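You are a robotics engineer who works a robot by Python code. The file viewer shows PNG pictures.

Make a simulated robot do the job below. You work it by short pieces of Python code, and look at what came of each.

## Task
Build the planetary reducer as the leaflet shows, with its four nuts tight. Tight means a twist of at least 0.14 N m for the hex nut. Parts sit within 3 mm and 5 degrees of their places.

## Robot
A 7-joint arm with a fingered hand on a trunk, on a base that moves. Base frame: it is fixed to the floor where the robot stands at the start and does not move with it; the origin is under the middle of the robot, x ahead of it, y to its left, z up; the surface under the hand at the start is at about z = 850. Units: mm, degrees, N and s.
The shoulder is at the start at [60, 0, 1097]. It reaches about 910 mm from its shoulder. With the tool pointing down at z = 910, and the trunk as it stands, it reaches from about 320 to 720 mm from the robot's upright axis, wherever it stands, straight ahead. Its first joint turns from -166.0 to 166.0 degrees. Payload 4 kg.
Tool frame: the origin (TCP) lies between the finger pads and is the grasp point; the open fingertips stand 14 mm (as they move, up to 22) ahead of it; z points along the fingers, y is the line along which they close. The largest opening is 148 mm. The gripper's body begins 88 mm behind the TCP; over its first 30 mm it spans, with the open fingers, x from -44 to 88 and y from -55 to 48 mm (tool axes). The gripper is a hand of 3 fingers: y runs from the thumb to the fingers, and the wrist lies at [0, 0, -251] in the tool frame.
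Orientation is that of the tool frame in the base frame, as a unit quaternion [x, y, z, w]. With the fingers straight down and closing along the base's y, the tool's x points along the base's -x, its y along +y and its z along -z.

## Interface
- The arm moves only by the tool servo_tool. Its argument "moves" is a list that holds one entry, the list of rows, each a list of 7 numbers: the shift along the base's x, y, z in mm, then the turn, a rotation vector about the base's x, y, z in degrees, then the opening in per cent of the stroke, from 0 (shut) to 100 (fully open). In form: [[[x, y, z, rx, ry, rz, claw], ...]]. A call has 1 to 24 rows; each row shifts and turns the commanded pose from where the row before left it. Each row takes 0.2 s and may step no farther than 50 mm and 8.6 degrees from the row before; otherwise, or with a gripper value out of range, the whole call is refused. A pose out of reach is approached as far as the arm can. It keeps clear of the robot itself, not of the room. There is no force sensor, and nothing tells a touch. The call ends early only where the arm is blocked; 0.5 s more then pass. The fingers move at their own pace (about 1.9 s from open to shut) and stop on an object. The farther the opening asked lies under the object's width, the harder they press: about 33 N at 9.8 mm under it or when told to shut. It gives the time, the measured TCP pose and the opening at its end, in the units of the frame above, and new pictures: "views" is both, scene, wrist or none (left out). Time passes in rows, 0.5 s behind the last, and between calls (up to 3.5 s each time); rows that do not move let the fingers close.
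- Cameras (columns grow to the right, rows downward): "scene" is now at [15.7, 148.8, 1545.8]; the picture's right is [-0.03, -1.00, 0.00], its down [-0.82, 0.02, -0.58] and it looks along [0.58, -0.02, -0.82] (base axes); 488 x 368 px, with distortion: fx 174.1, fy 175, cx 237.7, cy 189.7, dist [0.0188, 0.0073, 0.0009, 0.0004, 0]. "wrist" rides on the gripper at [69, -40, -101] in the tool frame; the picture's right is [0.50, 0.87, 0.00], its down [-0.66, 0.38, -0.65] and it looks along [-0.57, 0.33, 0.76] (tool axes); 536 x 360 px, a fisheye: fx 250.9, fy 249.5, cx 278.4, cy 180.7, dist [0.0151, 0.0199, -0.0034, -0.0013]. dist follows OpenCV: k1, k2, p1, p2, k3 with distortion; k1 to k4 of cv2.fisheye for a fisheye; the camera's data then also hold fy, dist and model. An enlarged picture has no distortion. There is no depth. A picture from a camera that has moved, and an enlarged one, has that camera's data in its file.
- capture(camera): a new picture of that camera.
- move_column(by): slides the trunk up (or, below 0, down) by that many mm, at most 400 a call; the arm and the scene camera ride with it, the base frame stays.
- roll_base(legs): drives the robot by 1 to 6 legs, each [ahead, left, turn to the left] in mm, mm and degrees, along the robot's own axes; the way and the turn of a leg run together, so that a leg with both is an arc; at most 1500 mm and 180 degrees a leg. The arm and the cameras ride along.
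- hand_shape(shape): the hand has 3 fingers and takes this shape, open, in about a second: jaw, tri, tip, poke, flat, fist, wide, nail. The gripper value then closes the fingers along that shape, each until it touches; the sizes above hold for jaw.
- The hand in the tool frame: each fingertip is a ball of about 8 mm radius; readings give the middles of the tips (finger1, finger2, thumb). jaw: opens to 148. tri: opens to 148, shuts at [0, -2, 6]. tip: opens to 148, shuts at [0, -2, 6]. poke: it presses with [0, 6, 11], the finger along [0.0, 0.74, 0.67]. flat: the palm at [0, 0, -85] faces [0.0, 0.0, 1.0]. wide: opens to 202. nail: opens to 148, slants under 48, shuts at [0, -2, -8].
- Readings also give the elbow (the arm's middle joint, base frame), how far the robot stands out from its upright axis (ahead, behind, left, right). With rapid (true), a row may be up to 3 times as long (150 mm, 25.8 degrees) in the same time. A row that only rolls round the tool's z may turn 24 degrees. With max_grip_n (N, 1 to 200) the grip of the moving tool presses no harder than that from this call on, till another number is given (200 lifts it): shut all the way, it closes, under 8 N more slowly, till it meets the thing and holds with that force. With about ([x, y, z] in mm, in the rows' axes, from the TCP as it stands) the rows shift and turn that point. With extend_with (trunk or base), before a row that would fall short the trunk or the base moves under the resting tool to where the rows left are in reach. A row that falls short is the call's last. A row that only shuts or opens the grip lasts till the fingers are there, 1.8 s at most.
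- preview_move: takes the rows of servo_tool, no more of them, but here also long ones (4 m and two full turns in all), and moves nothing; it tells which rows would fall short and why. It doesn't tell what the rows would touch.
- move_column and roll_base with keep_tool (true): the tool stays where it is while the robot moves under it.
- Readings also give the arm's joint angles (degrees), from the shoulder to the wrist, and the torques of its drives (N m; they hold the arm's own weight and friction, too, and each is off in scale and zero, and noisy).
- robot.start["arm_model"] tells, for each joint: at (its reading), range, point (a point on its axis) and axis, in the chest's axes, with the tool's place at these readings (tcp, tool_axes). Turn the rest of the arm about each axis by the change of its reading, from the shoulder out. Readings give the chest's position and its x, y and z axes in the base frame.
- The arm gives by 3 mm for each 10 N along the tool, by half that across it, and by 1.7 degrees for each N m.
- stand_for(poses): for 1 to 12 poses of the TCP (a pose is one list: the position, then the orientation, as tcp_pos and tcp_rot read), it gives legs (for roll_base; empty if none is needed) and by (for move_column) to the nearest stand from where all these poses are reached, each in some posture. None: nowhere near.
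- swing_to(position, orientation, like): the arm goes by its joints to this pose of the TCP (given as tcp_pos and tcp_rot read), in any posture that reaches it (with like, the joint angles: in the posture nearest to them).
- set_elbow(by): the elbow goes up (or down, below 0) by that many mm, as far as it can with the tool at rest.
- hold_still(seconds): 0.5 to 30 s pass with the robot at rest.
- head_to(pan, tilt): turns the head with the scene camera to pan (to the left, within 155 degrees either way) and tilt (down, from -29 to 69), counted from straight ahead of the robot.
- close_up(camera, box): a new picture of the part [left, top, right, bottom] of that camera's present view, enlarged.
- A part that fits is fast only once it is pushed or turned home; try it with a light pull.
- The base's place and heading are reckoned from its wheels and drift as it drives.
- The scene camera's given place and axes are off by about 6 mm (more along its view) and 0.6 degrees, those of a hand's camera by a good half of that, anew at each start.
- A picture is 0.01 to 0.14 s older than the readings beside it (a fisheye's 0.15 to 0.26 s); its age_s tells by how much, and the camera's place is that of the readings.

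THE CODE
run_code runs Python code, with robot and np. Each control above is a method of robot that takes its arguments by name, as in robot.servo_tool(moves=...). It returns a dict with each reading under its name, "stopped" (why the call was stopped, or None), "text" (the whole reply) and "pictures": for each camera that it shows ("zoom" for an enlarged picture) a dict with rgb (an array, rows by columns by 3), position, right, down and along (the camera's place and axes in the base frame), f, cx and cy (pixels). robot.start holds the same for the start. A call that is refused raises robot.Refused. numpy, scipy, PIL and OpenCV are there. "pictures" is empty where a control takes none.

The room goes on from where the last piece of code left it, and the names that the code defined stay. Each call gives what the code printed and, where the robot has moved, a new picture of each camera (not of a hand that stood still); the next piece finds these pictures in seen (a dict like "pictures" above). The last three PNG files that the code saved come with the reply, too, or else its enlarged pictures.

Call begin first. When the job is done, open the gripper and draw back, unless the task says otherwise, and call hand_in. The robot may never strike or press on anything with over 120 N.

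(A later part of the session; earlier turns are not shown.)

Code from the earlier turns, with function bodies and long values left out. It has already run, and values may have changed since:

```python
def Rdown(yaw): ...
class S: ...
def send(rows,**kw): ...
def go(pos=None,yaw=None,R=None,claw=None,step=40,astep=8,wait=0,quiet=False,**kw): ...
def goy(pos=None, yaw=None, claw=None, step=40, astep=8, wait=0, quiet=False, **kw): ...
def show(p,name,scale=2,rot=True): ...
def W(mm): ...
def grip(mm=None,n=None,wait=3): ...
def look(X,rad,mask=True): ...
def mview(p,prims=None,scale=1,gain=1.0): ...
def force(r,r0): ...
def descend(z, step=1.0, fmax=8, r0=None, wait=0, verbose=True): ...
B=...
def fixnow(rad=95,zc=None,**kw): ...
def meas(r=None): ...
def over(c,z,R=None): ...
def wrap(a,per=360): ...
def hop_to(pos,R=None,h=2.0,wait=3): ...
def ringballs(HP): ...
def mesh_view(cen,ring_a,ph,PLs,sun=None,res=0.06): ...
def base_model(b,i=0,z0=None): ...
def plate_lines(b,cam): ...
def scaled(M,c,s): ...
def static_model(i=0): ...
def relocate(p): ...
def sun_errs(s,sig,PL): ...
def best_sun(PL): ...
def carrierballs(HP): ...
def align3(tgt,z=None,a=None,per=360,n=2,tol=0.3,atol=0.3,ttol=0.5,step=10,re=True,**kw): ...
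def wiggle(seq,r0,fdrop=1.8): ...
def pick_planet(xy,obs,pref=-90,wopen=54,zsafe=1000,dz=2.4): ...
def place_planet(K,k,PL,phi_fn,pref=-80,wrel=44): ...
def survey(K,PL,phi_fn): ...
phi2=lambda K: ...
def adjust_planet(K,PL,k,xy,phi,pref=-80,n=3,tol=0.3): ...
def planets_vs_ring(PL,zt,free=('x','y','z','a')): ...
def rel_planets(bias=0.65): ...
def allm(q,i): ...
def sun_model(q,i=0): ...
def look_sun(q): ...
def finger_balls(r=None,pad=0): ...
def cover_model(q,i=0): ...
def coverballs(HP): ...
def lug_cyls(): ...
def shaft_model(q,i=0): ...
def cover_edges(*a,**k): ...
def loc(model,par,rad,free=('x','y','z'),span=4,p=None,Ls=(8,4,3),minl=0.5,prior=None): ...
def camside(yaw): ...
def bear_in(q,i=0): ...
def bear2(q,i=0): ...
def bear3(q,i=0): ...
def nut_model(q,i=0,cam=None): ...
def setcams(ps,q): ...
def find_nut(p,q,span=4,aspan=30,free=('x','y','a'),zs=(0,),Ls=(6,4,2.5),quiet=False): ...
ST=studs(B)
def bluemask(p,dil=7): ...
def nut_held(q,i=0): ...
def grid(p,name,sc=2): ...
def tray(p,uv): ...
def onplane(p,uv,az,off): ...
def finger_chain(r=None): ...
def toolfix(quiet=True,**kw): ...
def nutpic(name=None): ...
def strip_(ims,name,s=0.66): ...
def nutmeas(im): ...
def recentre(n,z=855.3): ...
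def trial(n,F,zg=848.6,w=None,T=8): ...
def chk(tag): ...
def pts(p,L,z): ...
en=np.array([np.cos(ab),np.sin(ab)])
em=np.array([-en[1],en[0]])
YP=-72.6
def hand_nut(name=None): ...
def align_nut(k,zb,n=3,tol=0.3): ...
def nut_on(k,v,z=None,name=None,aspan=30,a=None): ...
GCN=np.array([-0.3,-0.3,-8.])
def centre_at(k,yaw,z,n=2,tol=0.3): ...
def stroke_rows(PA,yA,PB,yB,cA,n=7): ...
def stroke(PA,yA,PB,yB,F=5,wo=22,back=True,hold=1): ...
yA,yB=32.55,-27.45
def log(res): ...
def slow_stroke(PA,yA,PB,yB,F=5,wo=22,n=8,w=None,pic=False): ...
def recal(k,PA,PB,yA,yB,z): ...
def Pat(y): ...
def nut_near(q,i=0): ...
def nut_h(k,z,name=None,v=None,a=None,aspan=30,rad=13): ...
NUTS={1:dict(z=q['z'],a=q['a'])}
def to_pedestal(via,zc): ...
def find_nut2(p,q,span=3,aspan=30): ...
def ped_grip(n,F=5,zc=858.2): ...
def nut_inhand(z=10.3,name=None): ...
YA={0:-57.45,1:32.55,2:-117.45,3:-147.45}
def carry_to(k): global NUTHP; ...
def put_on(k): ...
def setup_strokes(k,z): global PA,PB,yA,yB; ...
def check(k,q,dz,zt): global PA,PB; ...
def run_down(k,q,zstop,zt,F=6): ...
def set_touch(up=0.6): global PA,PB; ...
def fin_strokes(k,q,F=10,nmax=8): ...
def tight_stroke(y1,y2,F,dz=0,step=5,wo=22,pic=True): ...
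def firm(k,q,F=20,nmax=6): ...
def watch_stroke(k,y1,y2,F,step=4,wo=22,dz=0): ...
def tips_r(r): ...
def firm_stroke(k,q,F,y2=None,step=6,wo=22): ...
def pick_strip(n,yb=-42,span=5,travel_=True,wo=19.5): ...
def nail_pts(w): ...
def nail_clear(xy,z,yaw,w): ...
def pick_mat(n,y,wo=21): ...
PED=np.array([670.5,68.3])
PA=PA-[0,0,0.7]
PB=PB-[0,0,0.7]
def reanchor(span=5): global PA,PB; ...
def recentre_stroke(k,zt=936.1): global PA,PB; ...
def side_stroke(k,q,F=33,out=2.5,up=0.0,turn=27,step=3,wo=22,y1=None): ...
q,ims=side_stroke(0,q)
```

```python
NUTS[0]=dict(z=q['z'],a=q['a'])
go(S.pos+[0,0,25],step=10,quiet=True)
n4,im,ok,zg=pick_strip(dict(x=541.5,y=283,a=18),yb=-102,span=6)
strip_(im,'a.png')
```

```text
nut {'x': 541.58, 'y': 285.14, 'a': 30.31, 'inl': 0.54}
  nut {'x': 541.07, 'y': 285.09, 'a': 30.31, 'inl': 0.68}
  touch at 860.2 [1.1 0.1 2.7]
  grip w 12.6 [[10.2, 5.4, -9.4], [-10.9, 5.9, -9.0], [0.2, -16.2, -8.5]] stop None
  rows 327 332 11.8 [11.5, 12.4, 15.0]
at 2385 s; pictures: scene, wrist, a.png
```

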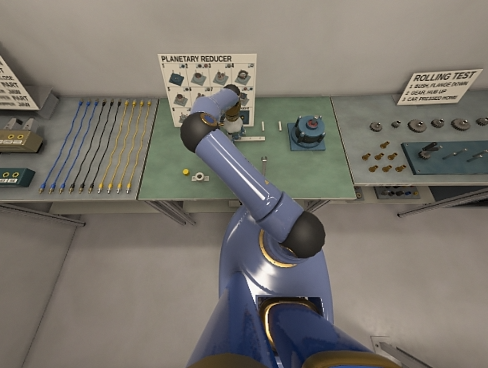

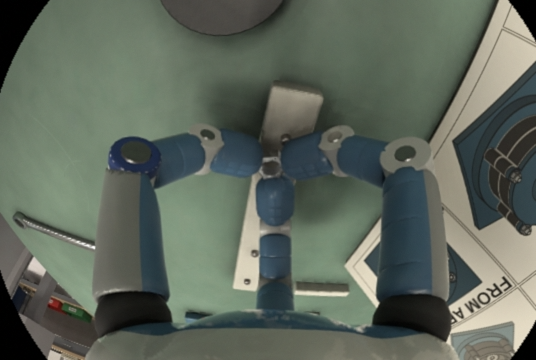

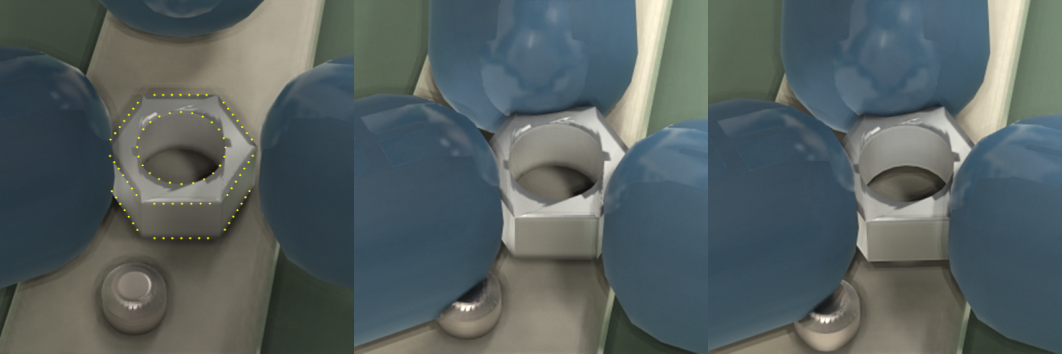

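```python
go(S.pos+[*(-6*em),0],step=6,quiet=True); go([S.pos[0],S.pos[1],zg+0.8],step=3,wait=2,quiet=True); grip(21); go(S.pos+[0,0,12],step=6,wait=3,quiet=True)
n4=dict(n4,x=S.pos[0],y=S.pos[1])
n4,im,ok,zg=pick_strip(n4,yb=-95,span=4,travel_=False,wo=18.5)
strip_(im,'a.png')
```

```text
grip w 20.6 [[15.2, 9.5, -8.5], [-15.6, 9.3, -8.2], [0.7, -17.9, -8.5]] stop None
  nut {'x': 540.03, 'y': 279.44, 'a': 29.82, 'inl': 0.62}
  nut {'x': 539.75, 'y': 280.0, 'a': 30.36, 'inl': 0.71}
  touch at 862.6 [-0.3 -0.3  1.3]
  grip w 9.8 [[11.1, 6.3, -7.5], [-11.1, 5.7, -8.4], [0.2, -13.1, -8.2]] stop None
  rows 327 357 9.7 [12.4, 11.4, 13.1]
at 2397 s; pictures: scene, wrist, a.png
```

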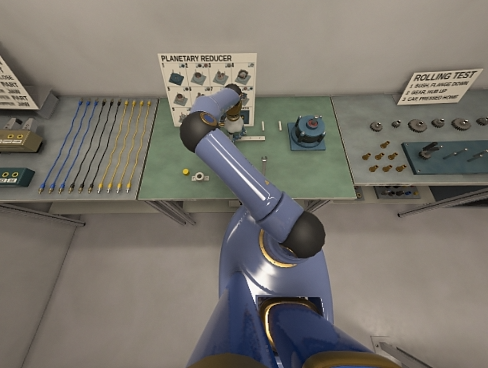

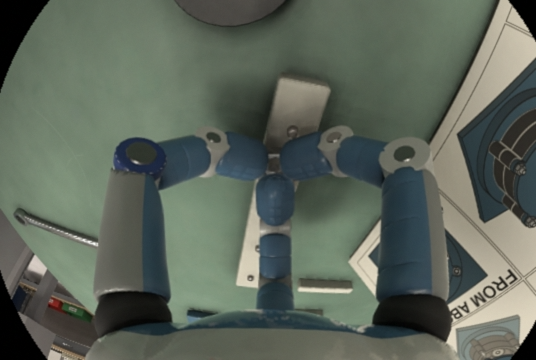

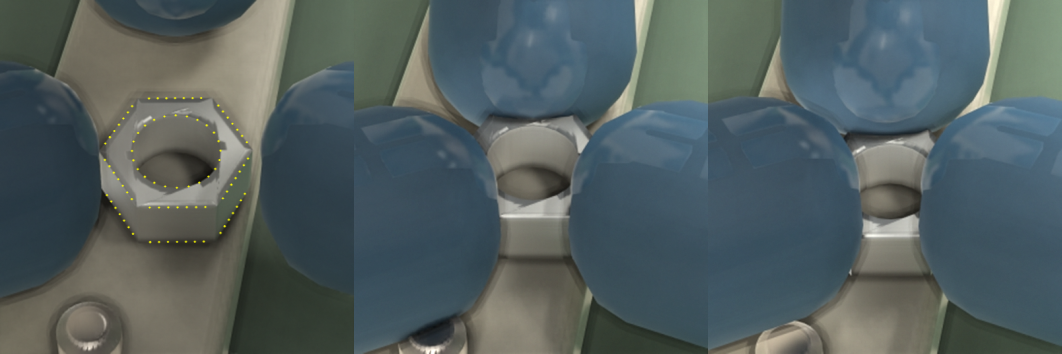

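```python
grip(19); go(S.pos+[0,0,6],step=6,wait=3,quiet=True)
p=look([n4['x'],n4['y'],864],13,mask=False); n4=find_nut2(p,n4,span=2,aspan=7.5); y=S.yaw+wrap(n4['a']-S.yaw,60)
goy(over(n4,865,Rdown(y)),yaw=y,step=4,wait=3,quiet=True); r0=S.last
descend(860.9,0.82,3.5,r0=r0,wait=2); im=[nutpic()]
grip(None,2,wait=4); im.append(nutpic()); row0=nutmeas(im[-1]); zg=S.pos[2]
r=go(S.pos+[0,0,3],step=3,wait=3,quiet=True); im.append(nutpic()); row=nutmeas(im[-1]); print('  rows',row0,row,r['gripper_width'],tips_r(r))
strip_(im,'a.png')
```

```text
grip w 18.4 [[14.7, 8.6, -8.6], [-14.1, 9.0, -7.7], [-0.5, -16.4, -8.2]] stop None
  nut {'x': 538.56, 'y': 280.26, 'a': 30.69, 'inl': 0.64}
   z 864.2 err [-0.76  0.09 -0.28] F [-0.1 -0.2 -0.2] w 18.4
   z 863.4 err [-0.46 -0.21  0.24] F [ 0.3 -0.1 -0.9] w 18.4
   z 862.5 err [-0.36  0.09  0.76] F [ 0.  -0.1 -0.5] w 18.4
   z 861.7 err [ 0.74  0.29 -0.22] F [ 0.2 -0.2  0.6] w 18.4
   z 860.9 err [0.84 0.29 0.2 ] F [ 0.1 -0.4  2.5] w 18.2
  grip w 11.7 [[11.6, 7.2, -9.1], [-11.9, 5.7, -8.8], [-0.6, -13.1, -8.4]] stop None
  rows 299 297 11.2 [13.7, 13.2, 13.1]
at 2406 s; pictures: scene, wrist, a.png
```

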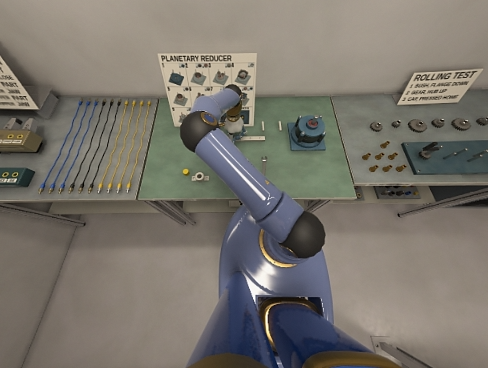

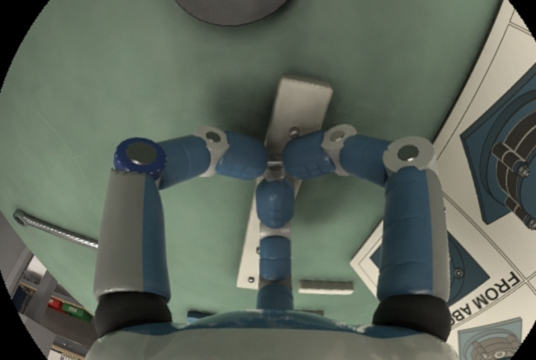

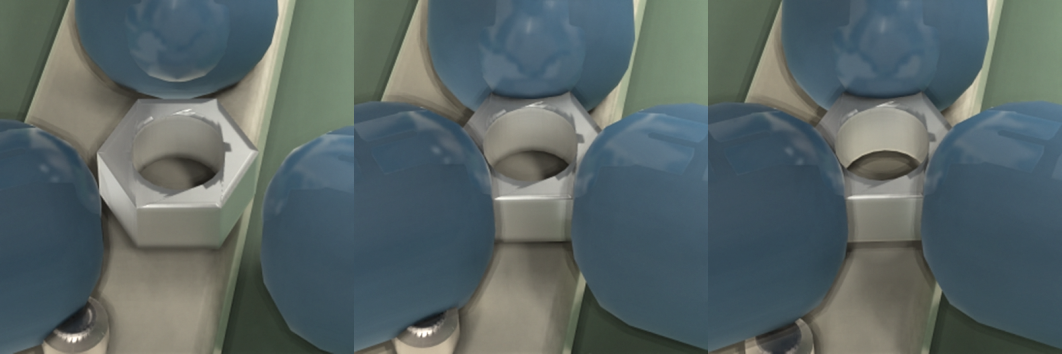

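```python
im=[to_pedestal([[580,170],635*en-120*em],zg+8.5)]; im.append(nutpic())
n4,ims=ped_grip(dict(x=PED[0],y=PED[1],a=YP),F=4,zc=859.6); strip_(im+ims[1:],'b.png'); NUTHP=hand_nut(name='a.png'); print(NUTHP)
```

```text
arrived w 11.1 296
  F [ 0.4 -0.  -0.7]
  grip w 23.2 [[16.7, 10.8, -8.5], [-17.6, 9.6, -8.5], [-0.1, -20.2, -7.3]] stop None
  nut {'x': 672.27, 'y': 68.34, 'a': -71.28, 'inl': 0.54}
  off n,m 1.70 -0.49
  F [-0.3  0.1  0.2]
  grip w 9.8 [[12.1, 7.4, -8.0], [-11.0, 6.0, -6.7], [0.1, -12.9, -8.5]] stop None
  F [0.6 0.6 0.3]
   9.9 [[10.8, 6.4, -8.5], [-11.0, 5.8, -7.9], [-0.1, -13.0, -7.7]]
  nut in hand [  0.72  -0.37 -10.09] a -1.5 tilt 0.5 1.6 inl 0.50 mad 0.18 w 9.9
[ 0.02  0.04 -9.11]
at 2419 s; pictures: scene, wrist, b.png, a.png
```

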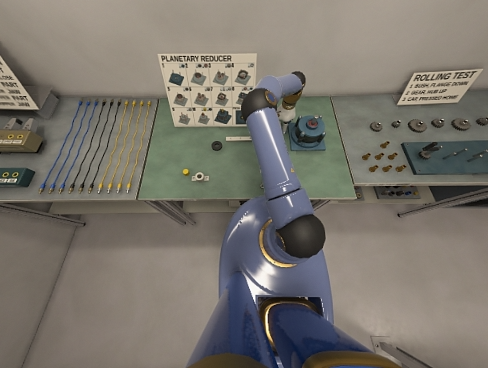

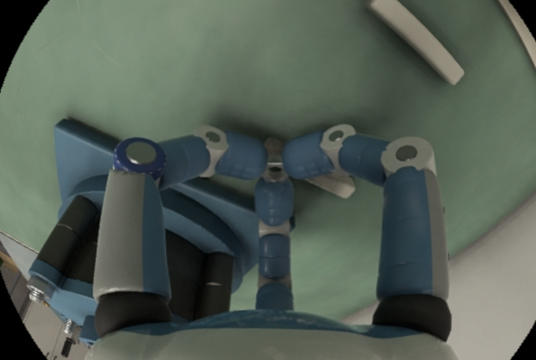

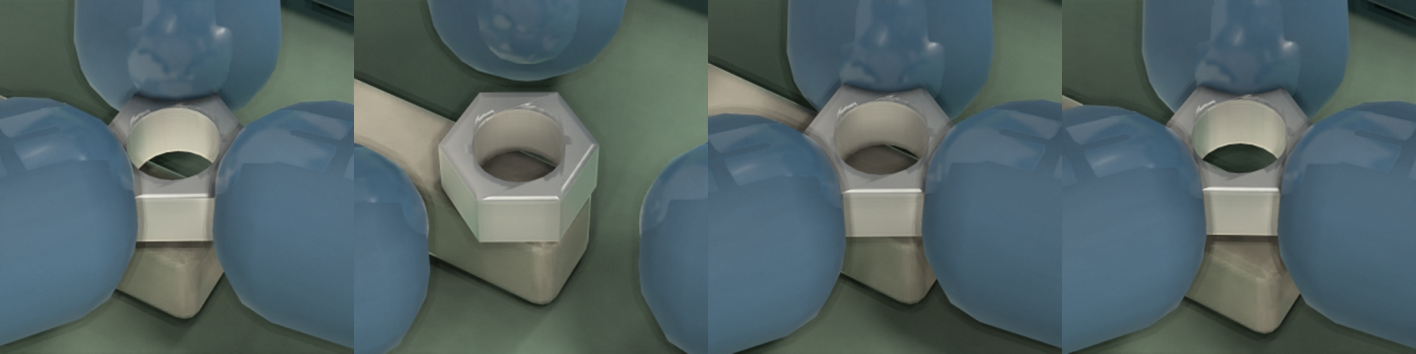

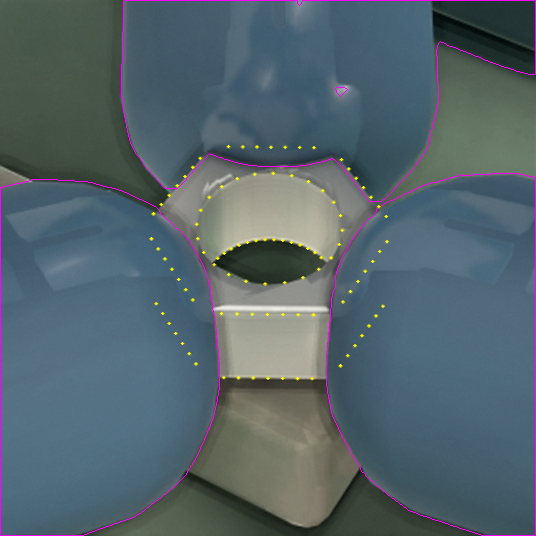

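```python
go(S.pos-[0,0,5],step=2.5,wait=2,quiet=True); grip(23); go(S.pos+[0,0,3],wait=3,quiet=True)
n4,ims=ped_grip(n4,F=4,zc=858.2); NUTHP=hand_nut(); print(NUTHP)
assert -12<NUTHP[2]<-9.5
YA[2]=2.55
def carry_to(k,dy=-12):
    global NUTHP
    S.heldballs=np.array([[0,0,-7,9]]); y=YA[k]+dy
    go([S.pos[0]-3,S.pos[1]+12,1004],step=14,quiet=True); print('  w',S.last['gripper_width']); assert S.last['gripper_width']>8
    r=goy([*ST[k],1004],yaw=y,quiet=True,step=14,astep=7); assert r['gripper_width']>8
    r=goy([*ST[k],962],step=12,wait=4,quiet=True); assert r['gripper_width']>8
    NUTHP=hand_nut(name='a.png'); print('  ',NUTHP,r['joint angles'])
carry_to(2,-42); t,Rt,v=toolfix(False,span=4); print(t-[*ST[2],0]); show(mview(v,static_model()),'b.png',1)
```

```text
grip w 23.3 [[17.4, 9.6, -8.7], [-17.0, 10.3, -8.1], [-0.5, -18.6, -9.0]] stop None
  nut {'x': 671.39, 'y': 67.92, 'a': -72.62, 'inl': 0.69}
  off n,m 0.74 -0.63
  F [-0.1 -0.  -0.5]
  grip w 11.8 [[12.7, 7.5, -8.4], [-10.2, 6.6, -9.5], [-0.7, -12.4, -8.7]] stop None
  F [ 0.3  0.5 -0.4]
   12.0 [[11.6, 7.1, -8.8], [-10.2, 6.6, -9.5], [-0.7, -12.4, -8.7]]
  nut in hand [  1.     0.15 -11.74] a -0.0 tilt 0.6 -0.3 inl 0.49 mad 0.20 w 12.0
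[  0.32   0.55 -10.79]
  w 12.0
  nut in hand [  0.33   0.37 -10.55] a -0.2 tilt -1.0 2.2 inl 0.24 mad 0.43 w 11.5
   [  0.24   0.42 -10.42] [-6.1, 57.2, -56.8, 84.1, 51.0, 66.2, -91.9]
  camfix: tool-cmd [-0.09 -0.21  1.51] [ 0.35  0.21 -0.22] inl 0.36 mad 0.29
[  0.03   0.21 973.93]
at 2434 s; pictures: scene, wrist, a.png, b.png
```

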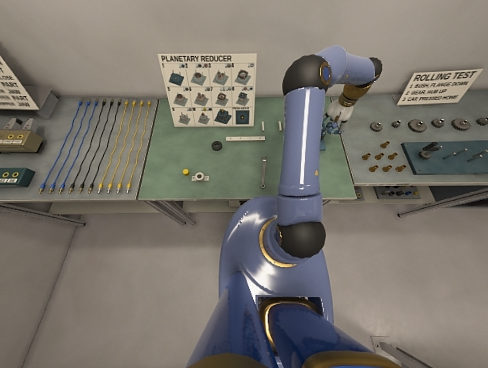

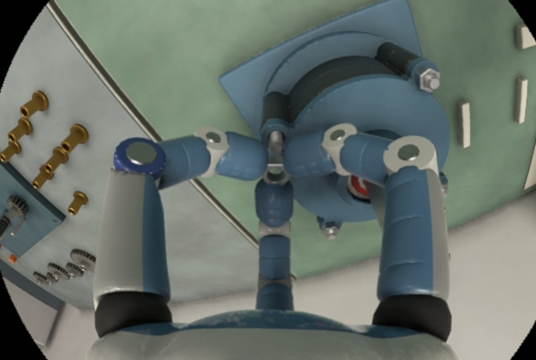

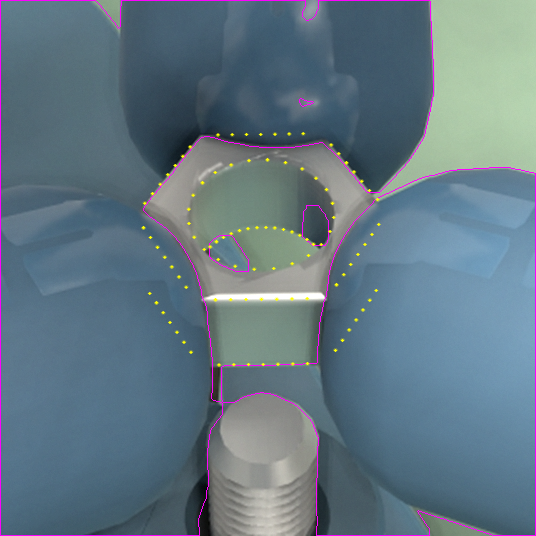

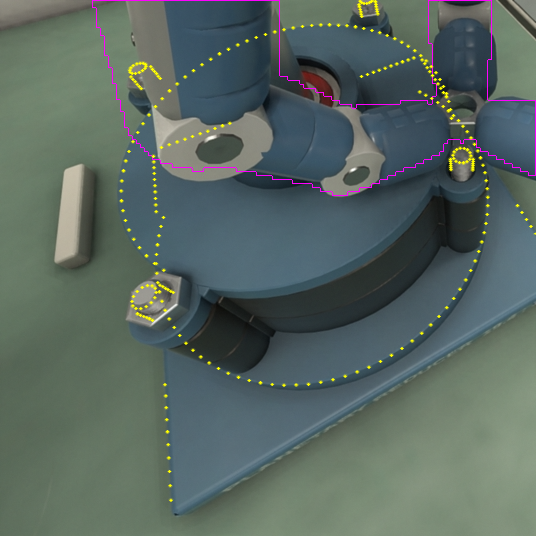

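```python
ims,b=put_on(2)
assert b<943
grip(22); S.heldballs=None; go(wait=1,quiet=True); q=nut_h(2,947.3); ims.append(S.raw); strip_(ims,'b.png')
assert abs(q['z']-947.2)<1
setup_strokes(2,936.8)
q,ims=run_down(2,q,943.3,936.8,F=4); strip_(ims,'a.png')
```

```text
nut off [ 0.04  0.2  17.4 ] inl 0.37
  nut off [-1.66 -0.49 -1.04] inl 0.36
  nut off [ 0.33  0.19 -0.18] inl 0.35
  nut off [ 0.99 -0.24 -0.01] inl 0.30
   bottom(cmd) 949.0 [-0.   0.1  0.3] 11.6
   bottom(cmd) 948.0 [-0.  -0.  -0.5] 11.8
   bottom(cmd) 947.0 [-0.1  0.2  0.4] 11.9
   bottom(cmd) 946.0 [-0.5  0.1  0.8] 11.9
   bottom(cmd) 945.0 [-0.1  0.1  0.5] 11.9
   bottom(cmd) 944.0 [-0.5  0.1  0.5] 11.9
   bottom(cmd) 943.0 [-0.   0.1  0.1] 11.9
   bottom(cmd) 942.0 [-0.7  0.9 -0.1] 11.6
   bottom(cmd) 941.0 [-0.1  0.2 -0.6] 11.6
   bottom(cmd) 940.0 [-1.   0.   1.6] 11.7
  grip w 21.8 [[16.2, 9.2, -8.6], [-15.9, 8.8, -8.2], [0.1, -19.3, -7.7]] stop None
  nut top 947.12 (947.15) a 17.4 inl 1.00 tip off 0.10 0.08
  yaw -39.4 cmd [ 636.71 -123.96  937.03] left [0.25 0.01 0.07] inl 0.40
  yaw -57.5 cmd [ 636.96 -123.95  937.11] left [ 0.11  0.13 -0.36] inl 0.45
  yaw 2.5 cmd [ 636.5  -123.92  937.29] left [ 0.43  0.2  -0.43] inl 0.46
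  nut top 946.26 (946.28) a 12.3 inl 1.00 tip off 0.25 0.04
     [(0.03, 11.2), (0.07, 10.8), (0.03, 7.9), (0.02, 10.8)]
  nut top 945.44 (945.46) a 8.9 inl 1.00 tip off 0.22 0.08
     [(0.08, 10.7), (0.03, 6.6), (0.02, 10.5), (0.06, 6.3)]
  nut top 944.62 (944.63) a 9.9 inl 1.00 tip off 0.12 0.10
     [(-0.02, 8.8), (0.06, 7.7), (0.04, 6.0), (0.06, 10.3)]
  nut top 943.78 (943.80) a 10.6 inl 1.00 tip off 0.11 0.12
     [(0.06, 6.5), (0.03, 9.6), (0.03, 9.8), (0.04, 9.6)]
  nut top 943.17 (943.17) a 8.2 inl 0.83 tip off 0.05 0.08
     [(0.05, 9.4), (0.04, 10.7), (0.04, 10.2)]
at 2578 s; pictures: scene, wrist, b.png, a.png
```

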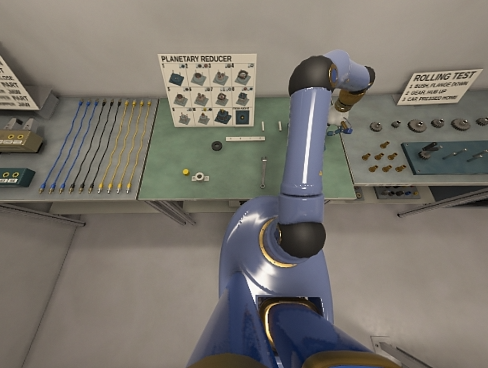

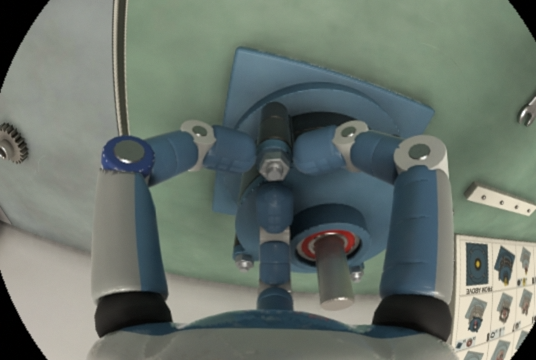

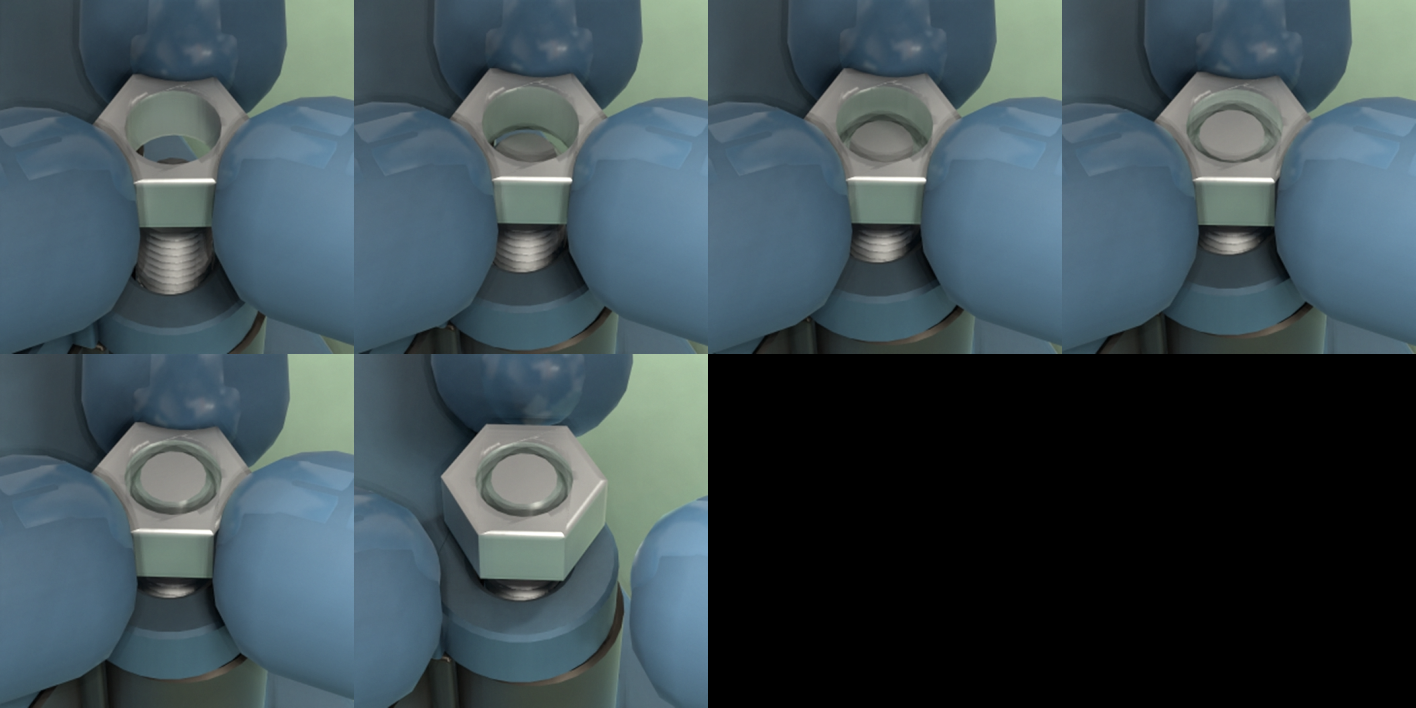

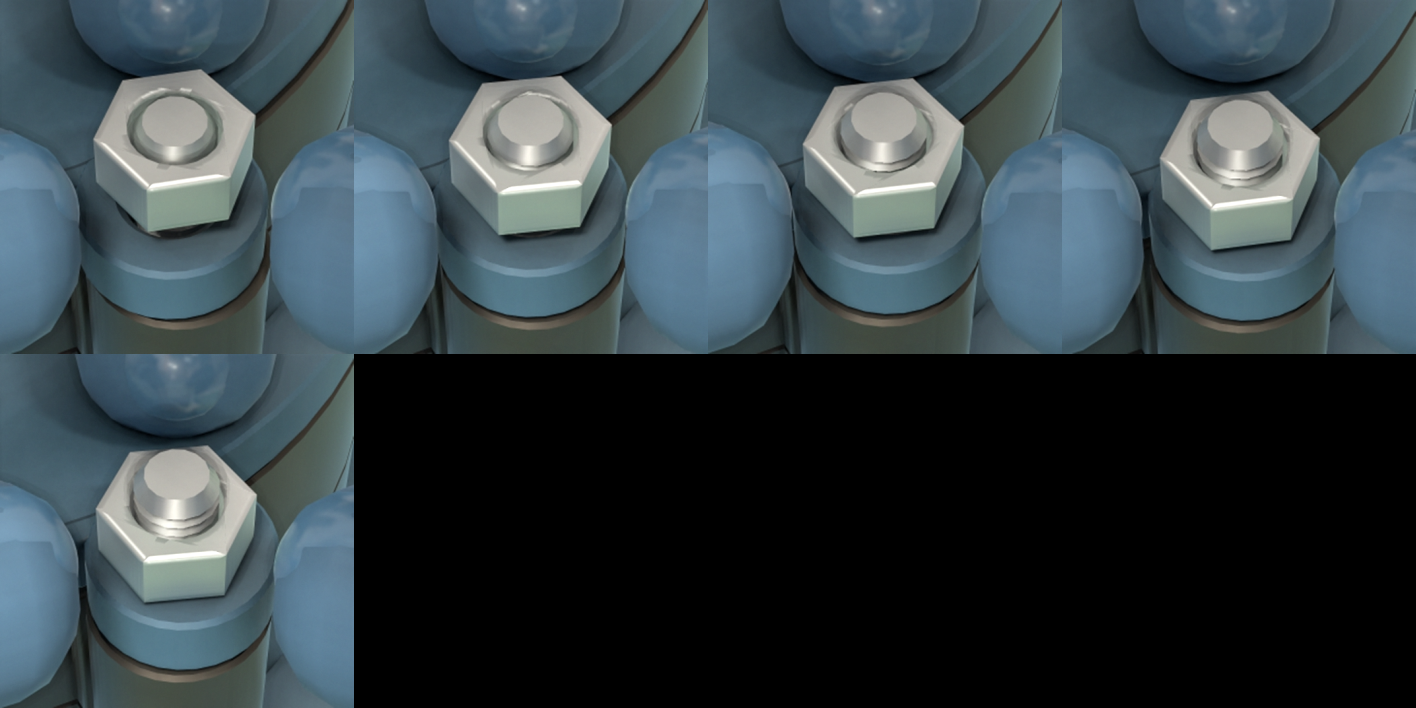

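```python
def reanchor(span=5,minl=0.33):
    global PA,PB
    v=fixnow(quiet=True,zc=905,span=span); best=v
    if v['q_'][0]<0.4:
        P=S.pos.copy()
        for dz in (-3,3):
            S.pos=P+[0,0,dz]; v=fixnow(quiet=True,zc=905,span=span)
            if v['q_'][0]>best['q_'][0]: best=v
        S.pos=P
    d=best['tool'][0]-S.pos; assert best['q_'][0]>minl and np.linalg.norm(best['tool'][0]-meas()[0])<3.5,(d,best['q_'])
    S.pos=S.pos+d; PA=PA+d; PB=PB+d; return best
def recentre_stroke(k,zt=936.2):
    global PA,PB
    goy(PA+[0,0,1.5],yaw=yA,claw=W(22),quiet=True); goy(PA,wait=3,quiet=True); v=reanchor(); t,Rt=v['tool']; e=np.array([*(ST[k]-(t+Rt@GCN)[:2]),zt-t[2]])
    assert np.linalg.norm(e)<4.5
    if np.linalg.norm(e)>0.6: print('   shift',np.round(e,2)); PA=PA+e; PB=PB+e; hop_to(PA)
    return nut_h(k,942.3)
PA=PA-[0,0,0.6]; PB=PB-[0,0,0.6]; hop_to(PA)
CUM=0; Z0=q['z']
for j in range(7):
    a0=q['a']; res=stroke(PA,yA,PB,yB,F=5); q=recentre_stroke(2); adv=60+wrap(a0-q['a'],60); CUM+=adv
    print('adv %.1f cum %.0f nominal %.2f'%(adv,CUM,Z0-CUM*1.25/360),'t7',res[1]['joint torques'][6],'w',res[1]['gripper_width'])
    if adv<45: break
strip_([S.raw],'a.png')
```

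```text
nut top 942.95 (942.95) a 2.3 inl 0.78 tip off 0.05 0.09
adv 65.9 cum 66 nominal 942.94 t7 0.02 w 5.1
  nut top 942.78 (942.77) a 3.5 inl 0.63 tip off 0.06 0.07
adv 58.8 cum 125 nominal 942.73 t7 0.03 w 9.0
  nut top 942.49 (942.51) a 3.2 inl 0.63 tip off 0.06 0.10
adv 60.3 cum 185 nominal 942.52 t7 0.03 w 5.2
   shift [-0.72  0.3   0.4 ]
  nut top 942.40 (942.39) a 11.0 inl 0.78 tip off 0.06 0.09
adv 52.2 cum 237 nominal 942.34 t7 0.01 w 9.1
   shift [ 0.63 -0.59  0.13]
  nut top 942.85 (942.31) a 21.0 inl 0.76 tip off 0.06 0.06
adv 50.1 cum 287 nominal 942.17 t7 0.07 w 9.7
  nut top 942.24 (942.24) a 2.6 inl 0.78 tip off 0.07 0.05
adv 78.4 cum 366 nominal 941.90 t7 0.09 w 6.7
  nut top 942.69 (942.39) a 21.5 inl 0.71 tip off 0.07 0.08
adv 41.0 cum 407 nominal 941.75 t7 0.13 w 2.4
at 2636 s; pictures: scene, wrist, a.png
```

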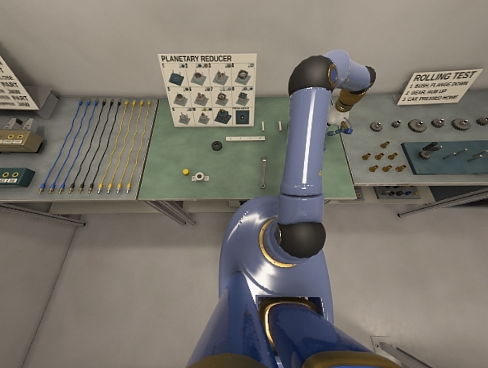

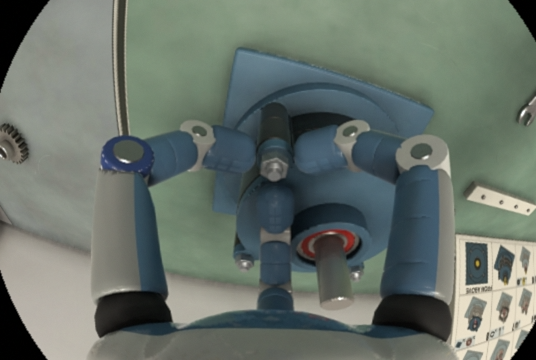

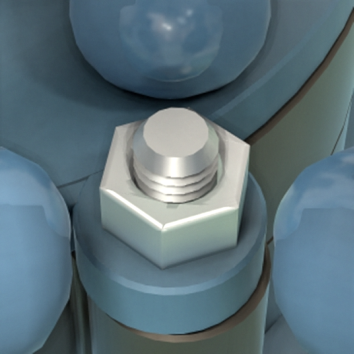

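```python
def log_stroke(k,q,F,y1=None,y2=None,step=4,wo=22,out=0,up=0):
    if y1 is None:
        y1=yA-((yA-q['a']+2)%60)
        if y1<yB+14: y1=yA
    y2=yB+1.5 if y2 is None else y2; u=(ST[k]-np.array([B['x'],B['y']]))/B['Rs']; d=np.array([*(out*u),up])
    if abs(S.yaw-y1)>0.01 or np.linalg.norm(S.pos-Pat(y1))>0.01: goy(Pat(y1)+[0,0,1.2],yaw=y1,claw=W(wo),quiet=True); goy(Pat(y1),wait=2,quiet=True)
    r0=S.last; r=send([[0]*7]*3,max_grip_n=F)
    if out or up: r=send([[*d,0,0,0,0]]+[[0]*7]*2)
    o=[r]; n=int(np.ceil(abs(y2-y1)/step)); ims=[nutpic()]
    for row in stroke_rows(Pat(y1),y1,Pat(y2),y2,0,n):
        r=send([row,[0]*7]); assert not r['stopped']; S.yaw+=row[5]; o.append(r); ims.append(nutpic())
    if out or up: send([[*(-d),0,0,0,0]]+[[0]*7])
    ro=send([[0]*6+[W(wo)]]*3); a0=q['a']; ims.append(nutpic())
    print('stroke %.0f -> %.0f F %g lag %.0f'%(y1,y2,F,wrap(a0-y1,60)),'t7',[x['joint torques'][6] for x in o],'free',r0['joint torques'][6],ro['joint torques'][6],'w',o[1]['gripper_width'],o[-1]['gripper_width'],'F',np.round(np.mean([force(x,r0) for x in o],0),1))
    q=recentre_stroke(k); print('   advanced %.1f (mod 60) of %.0f'%((a0-q['a']+15)%60-15,y1-y2)); return q,ims
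q,ims=log_stroke(2,q,20); strip_(ims[:16],'a.png',0.5)
q,ims=log_stroke(2,q,20); strip_(ims[:15]+ims[-1:],'b.png',0.5)
```

```text
stroke -40 -> -56 F 20 lag 2 t7 [0.06, 0.07, 0.06, 0.09, 0.07] free 0.07 0.04 w 4.2 4.0 F [ 1.2 -2.   9.8]
   shift [-0.35 -0.29 -0.46]
  nut top 942.68 (942.66) a 19.2 inl 0.79 tip off 0.10 0.11
   advanced 2.3 (mod 60) of 15
stroke -43 -> -56 F 20 lag 2 t7 [0.07, 0.09, 0.13, 0.06, 0.08] free 0.01 0.04 w 5.7 4.7 F [ 0.2 -0.4  5.4]
   shift [0.08 0.62 0.1 ]
  nut top 942.20 (942.20) a 5.1 inl 0.78 tip off 0.07 0.07
   advanced 14.1 (mod 60) of 13
at 2661 s; pictures: scene, wrist, a.png, b.png
```

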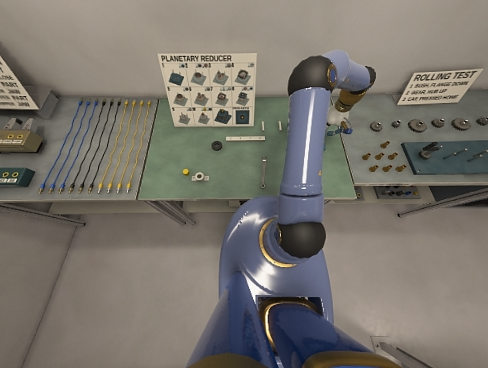

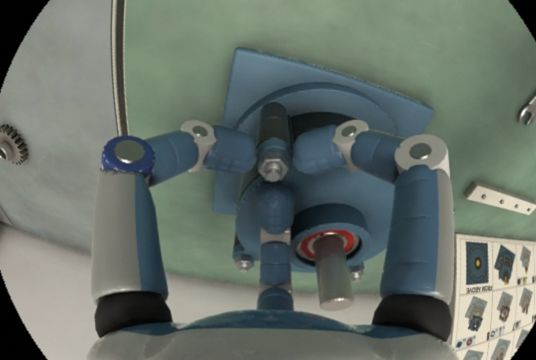

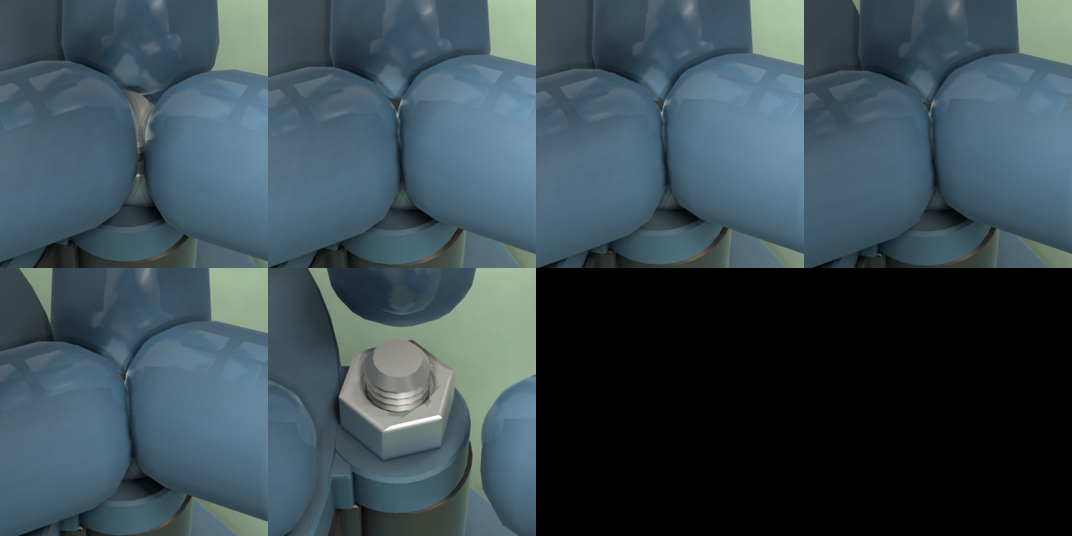

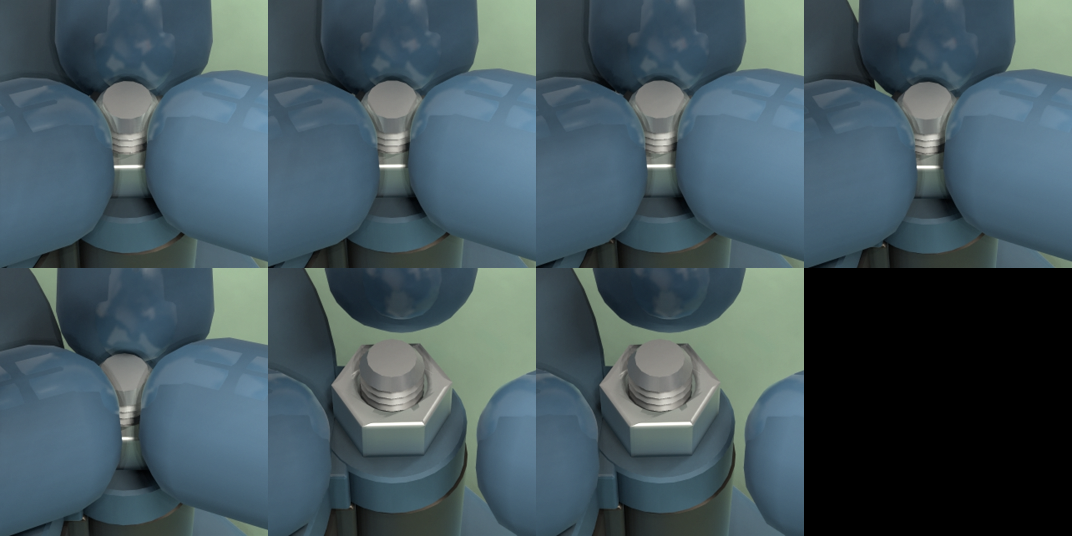

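```python
def recentre_stroke(k,zt=935.5):
    global PA,PB
    goy(PA+[0,0,1.5],yaw=yA,claw=W(22),quiet=True); goy(PA,wait=3,quiet=True); v=reanchor(); t,Rt=v['tool']; e=np.array([*(ST[k]-(t+Rt@GCN)[:2]),zt-t[2]])
    assert np.linalg.norm(e)<4.5
    if np.linalg.norm(e)>0.6: print('   shift',np.round(e,2)); PA=PA+e; PB=PB+e; hop_to(PA)
    return nut_h(k,942.3)
q=recentre_stroke(2)
q,ims=log_stroke(2,q,16); strip_(ims[1:17],'a.png',0.5)
q,ims=log_stroke(2,q,16); strip_(ims[1:17],'b.png',0.5)
```

```text
shift [-0.05 -0.57 -0.98]
  nut top 942.15 (942.15) a 4.8 inl 0.83 tip off 0.09 0.10
stroke 3 -> -56 F 16 lag 2 t7 [0.08, 0.12, 0.12, 0.11, 0.16, 0.07, 0.07, 0.06, 0.07, 0.12, 0.12, 0.16, 0.15, 0.09, 0.14, 0.15] free 0.04 0.05 w 6.1 5.8 F [0.5 1.1 8.8]
   shift [0.38 0.63 0.65]
  nut top 942.69 (942.17) a 44.2 inl 0.50 tip off 0.02 0.06
   advanced 20.6 (mod 60) of 58
stroke -18 -> -56 F 16 lag 2 t7 [0.1, 0.19, 0.09, 0.09, 0.04, 0.09, 0.03, 0.07, 0.09, 0.04, 0.12] free 0.04 0.04 w 5.8 4.8 F [-1.1 -1.8  9.3]
  nut top 942.74 (942.18) a 42.7 inl 0.63 tip off 0.05 0.08
   advanced 1.5 (mod 60) of 38
at 2694 s; pictures: scene, wrist, a.png, b.png
```

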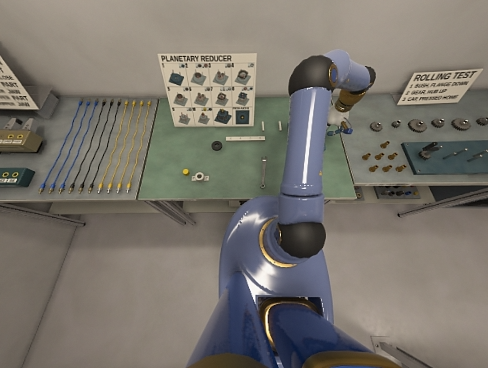

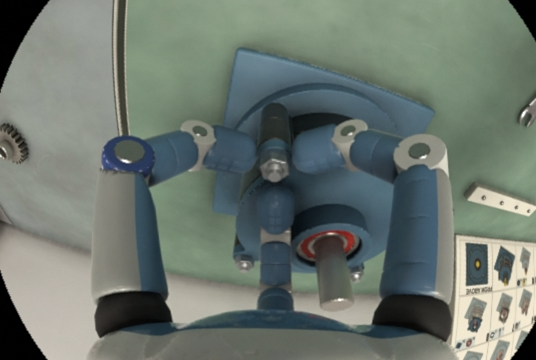

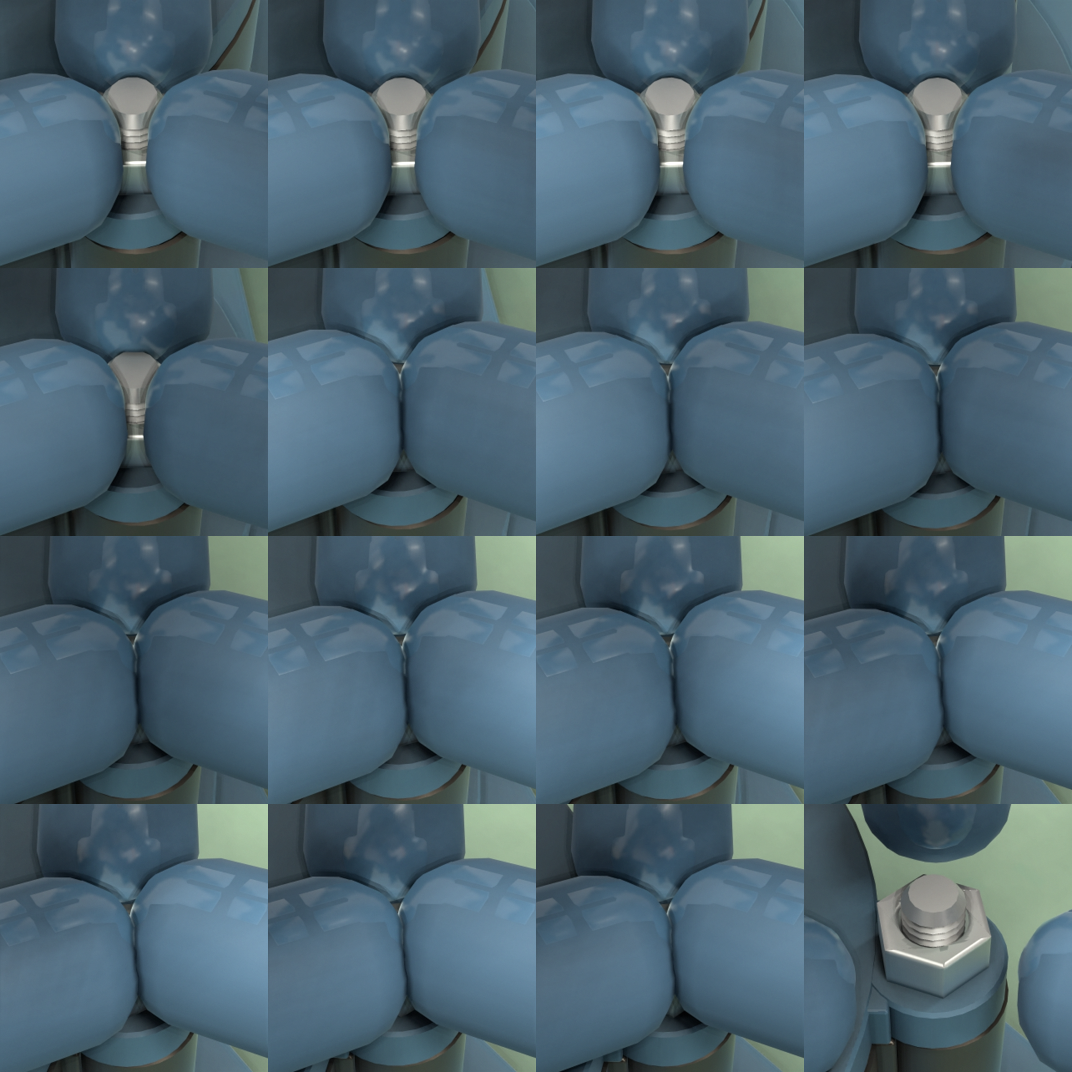

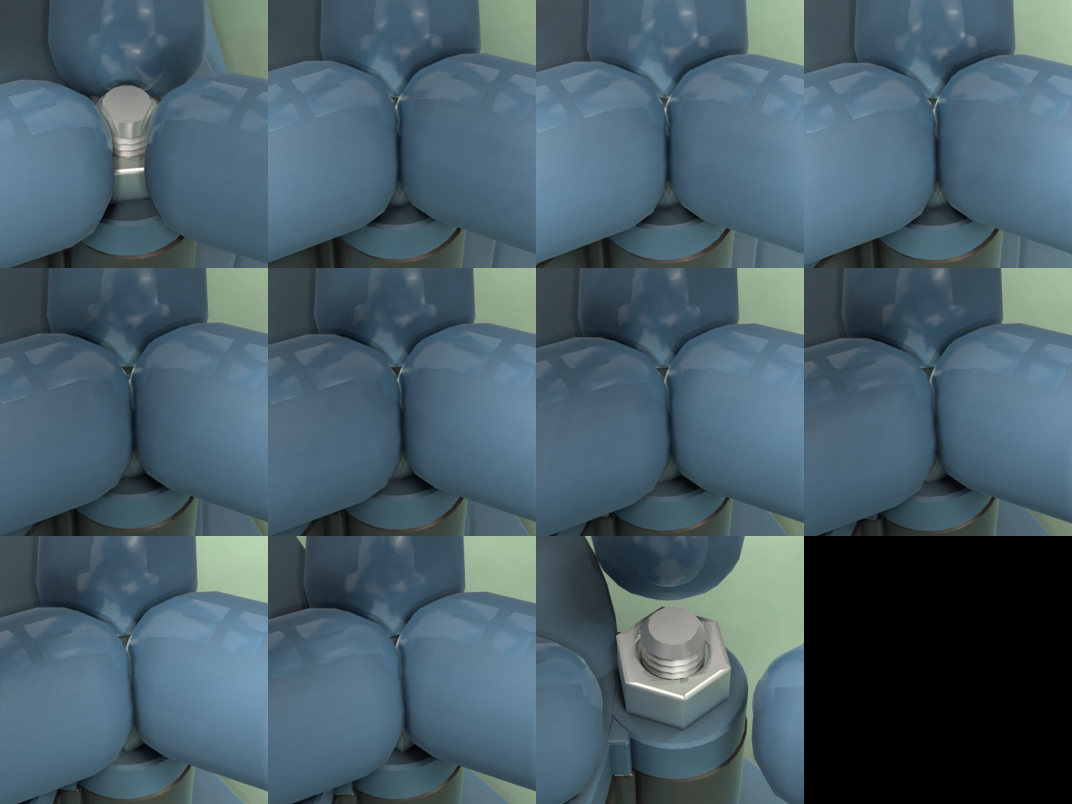

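```python
NUTS[2]=dict(z=942.2,a=q['a'])
go(S.pos+[0,0,25],step=10,quiet=True); go([S.pos[0],S.pos[1],1030],step=25,quiet=True)
goy([470,80,1000],yaw=-12,claw=W(100),quiet=True); r=goy([420,95,960],wait=4)
pw0=look([398,93,853],85,mask=False); show(pw0,'a.png',1)
r=goy([335,78,890],yaw=-100,claw=W(46),step=25,wait=4); pr1=look([328,78,853],24,mask=False); show(pr1,'b.png',1)
r=goy([470,108,890],step=25,wait=4); po1=look([468,108,853],26,mask=False); show(po1,'c.png',1)
```

```text
t=2699 cmd [420.  95. 960.] yaw -12.0 | err [ 0.5  -0.55 -0.2 ] [ 0.42 -0.39 -0.4 ] | w 99.0 | stop None
t=2703 cmd [335.  78. 890.] yaw -100.0 | err [ 1.5   0.85 -0.8 ] [-0.54 -0.6  -0.71] | w 47.1 | stop None
Traceback (most recent call last):
  File "code218", line 6, in <module>
    r=goy([335,78,890],yaw=-100,claw=W(46),step=25,wait=4); pr1=look([328,78,853],24,mask=False); show(pr1,'b.png',1)
                                                                ~~~~^^^^^^^^^^^^^^^^^^^^^^^^^^^^
  File "code10", line 4, in box_for
    p=p or curcam()
           ~~~~~~^^
  File "code14", line 12, in curcam
    return setpose(dict(f=pw0['f'],fy=pw0['fy'],cx=pw0['cx'],cy=pw0['cy'],dist=pw0['dist']),S.pos+S.R@S.ct,S.R@S.cR)
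                                      ~~~^^^^^^
KeyError: 'fy'
at 2703 s; pictures: scene, wrist, a.png
```

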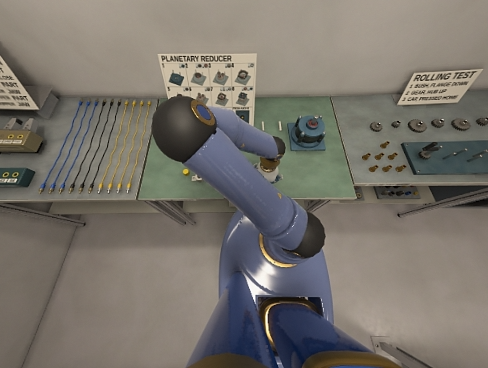

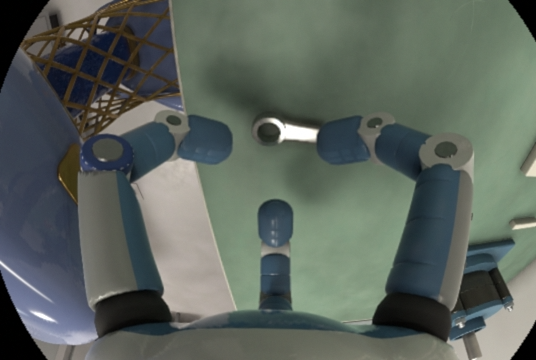

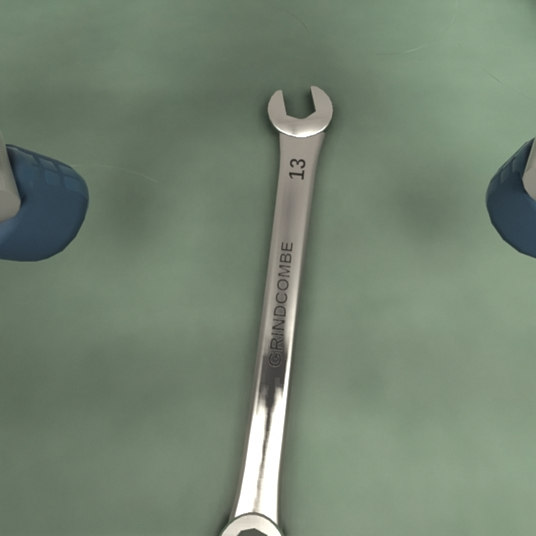

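```python
pwr=pw0; pw0=robot.start['pictures']['wrist']; print({k:pw0[k] for k in ('f','fy','cx','cy','dist')})
pr1=look([328,78,853],24,mask=False); show(pr1,'a.png',1)
r=goy([470,108,890],step=25,wait=4); po1=look([468,108,853],26,mask=False); show(po1,'b.png',1)
r=goy([400,94,890],step=25,wait=4); pm1=look([398,93,853],26,mask=False); show(pm1,'c.png',1)
```

```text
{'f': 250.9, 'fy': 249.5, 'cx': 278.4, 'cy': 180.7, 'dist': array([ 0.02,  0.02, -0.  , -0.  ])}
t=2705 cmd [470. 108. 890.] yaw -100.0 | err [ 0.6  -0.85 -0.5 ] [-0.53 -0.44 -0.71] | w 47.1 | stop None
t=2706 cmd [400.  94. 890.] yaw -100.0 | err [ 1.1  -0.45  0.1 ] [-0.53 -0.44 -0.71] | w 47.1 | stop None
at 2706 s; pictures: scene, wrist, a.png, b.png, c.png
```

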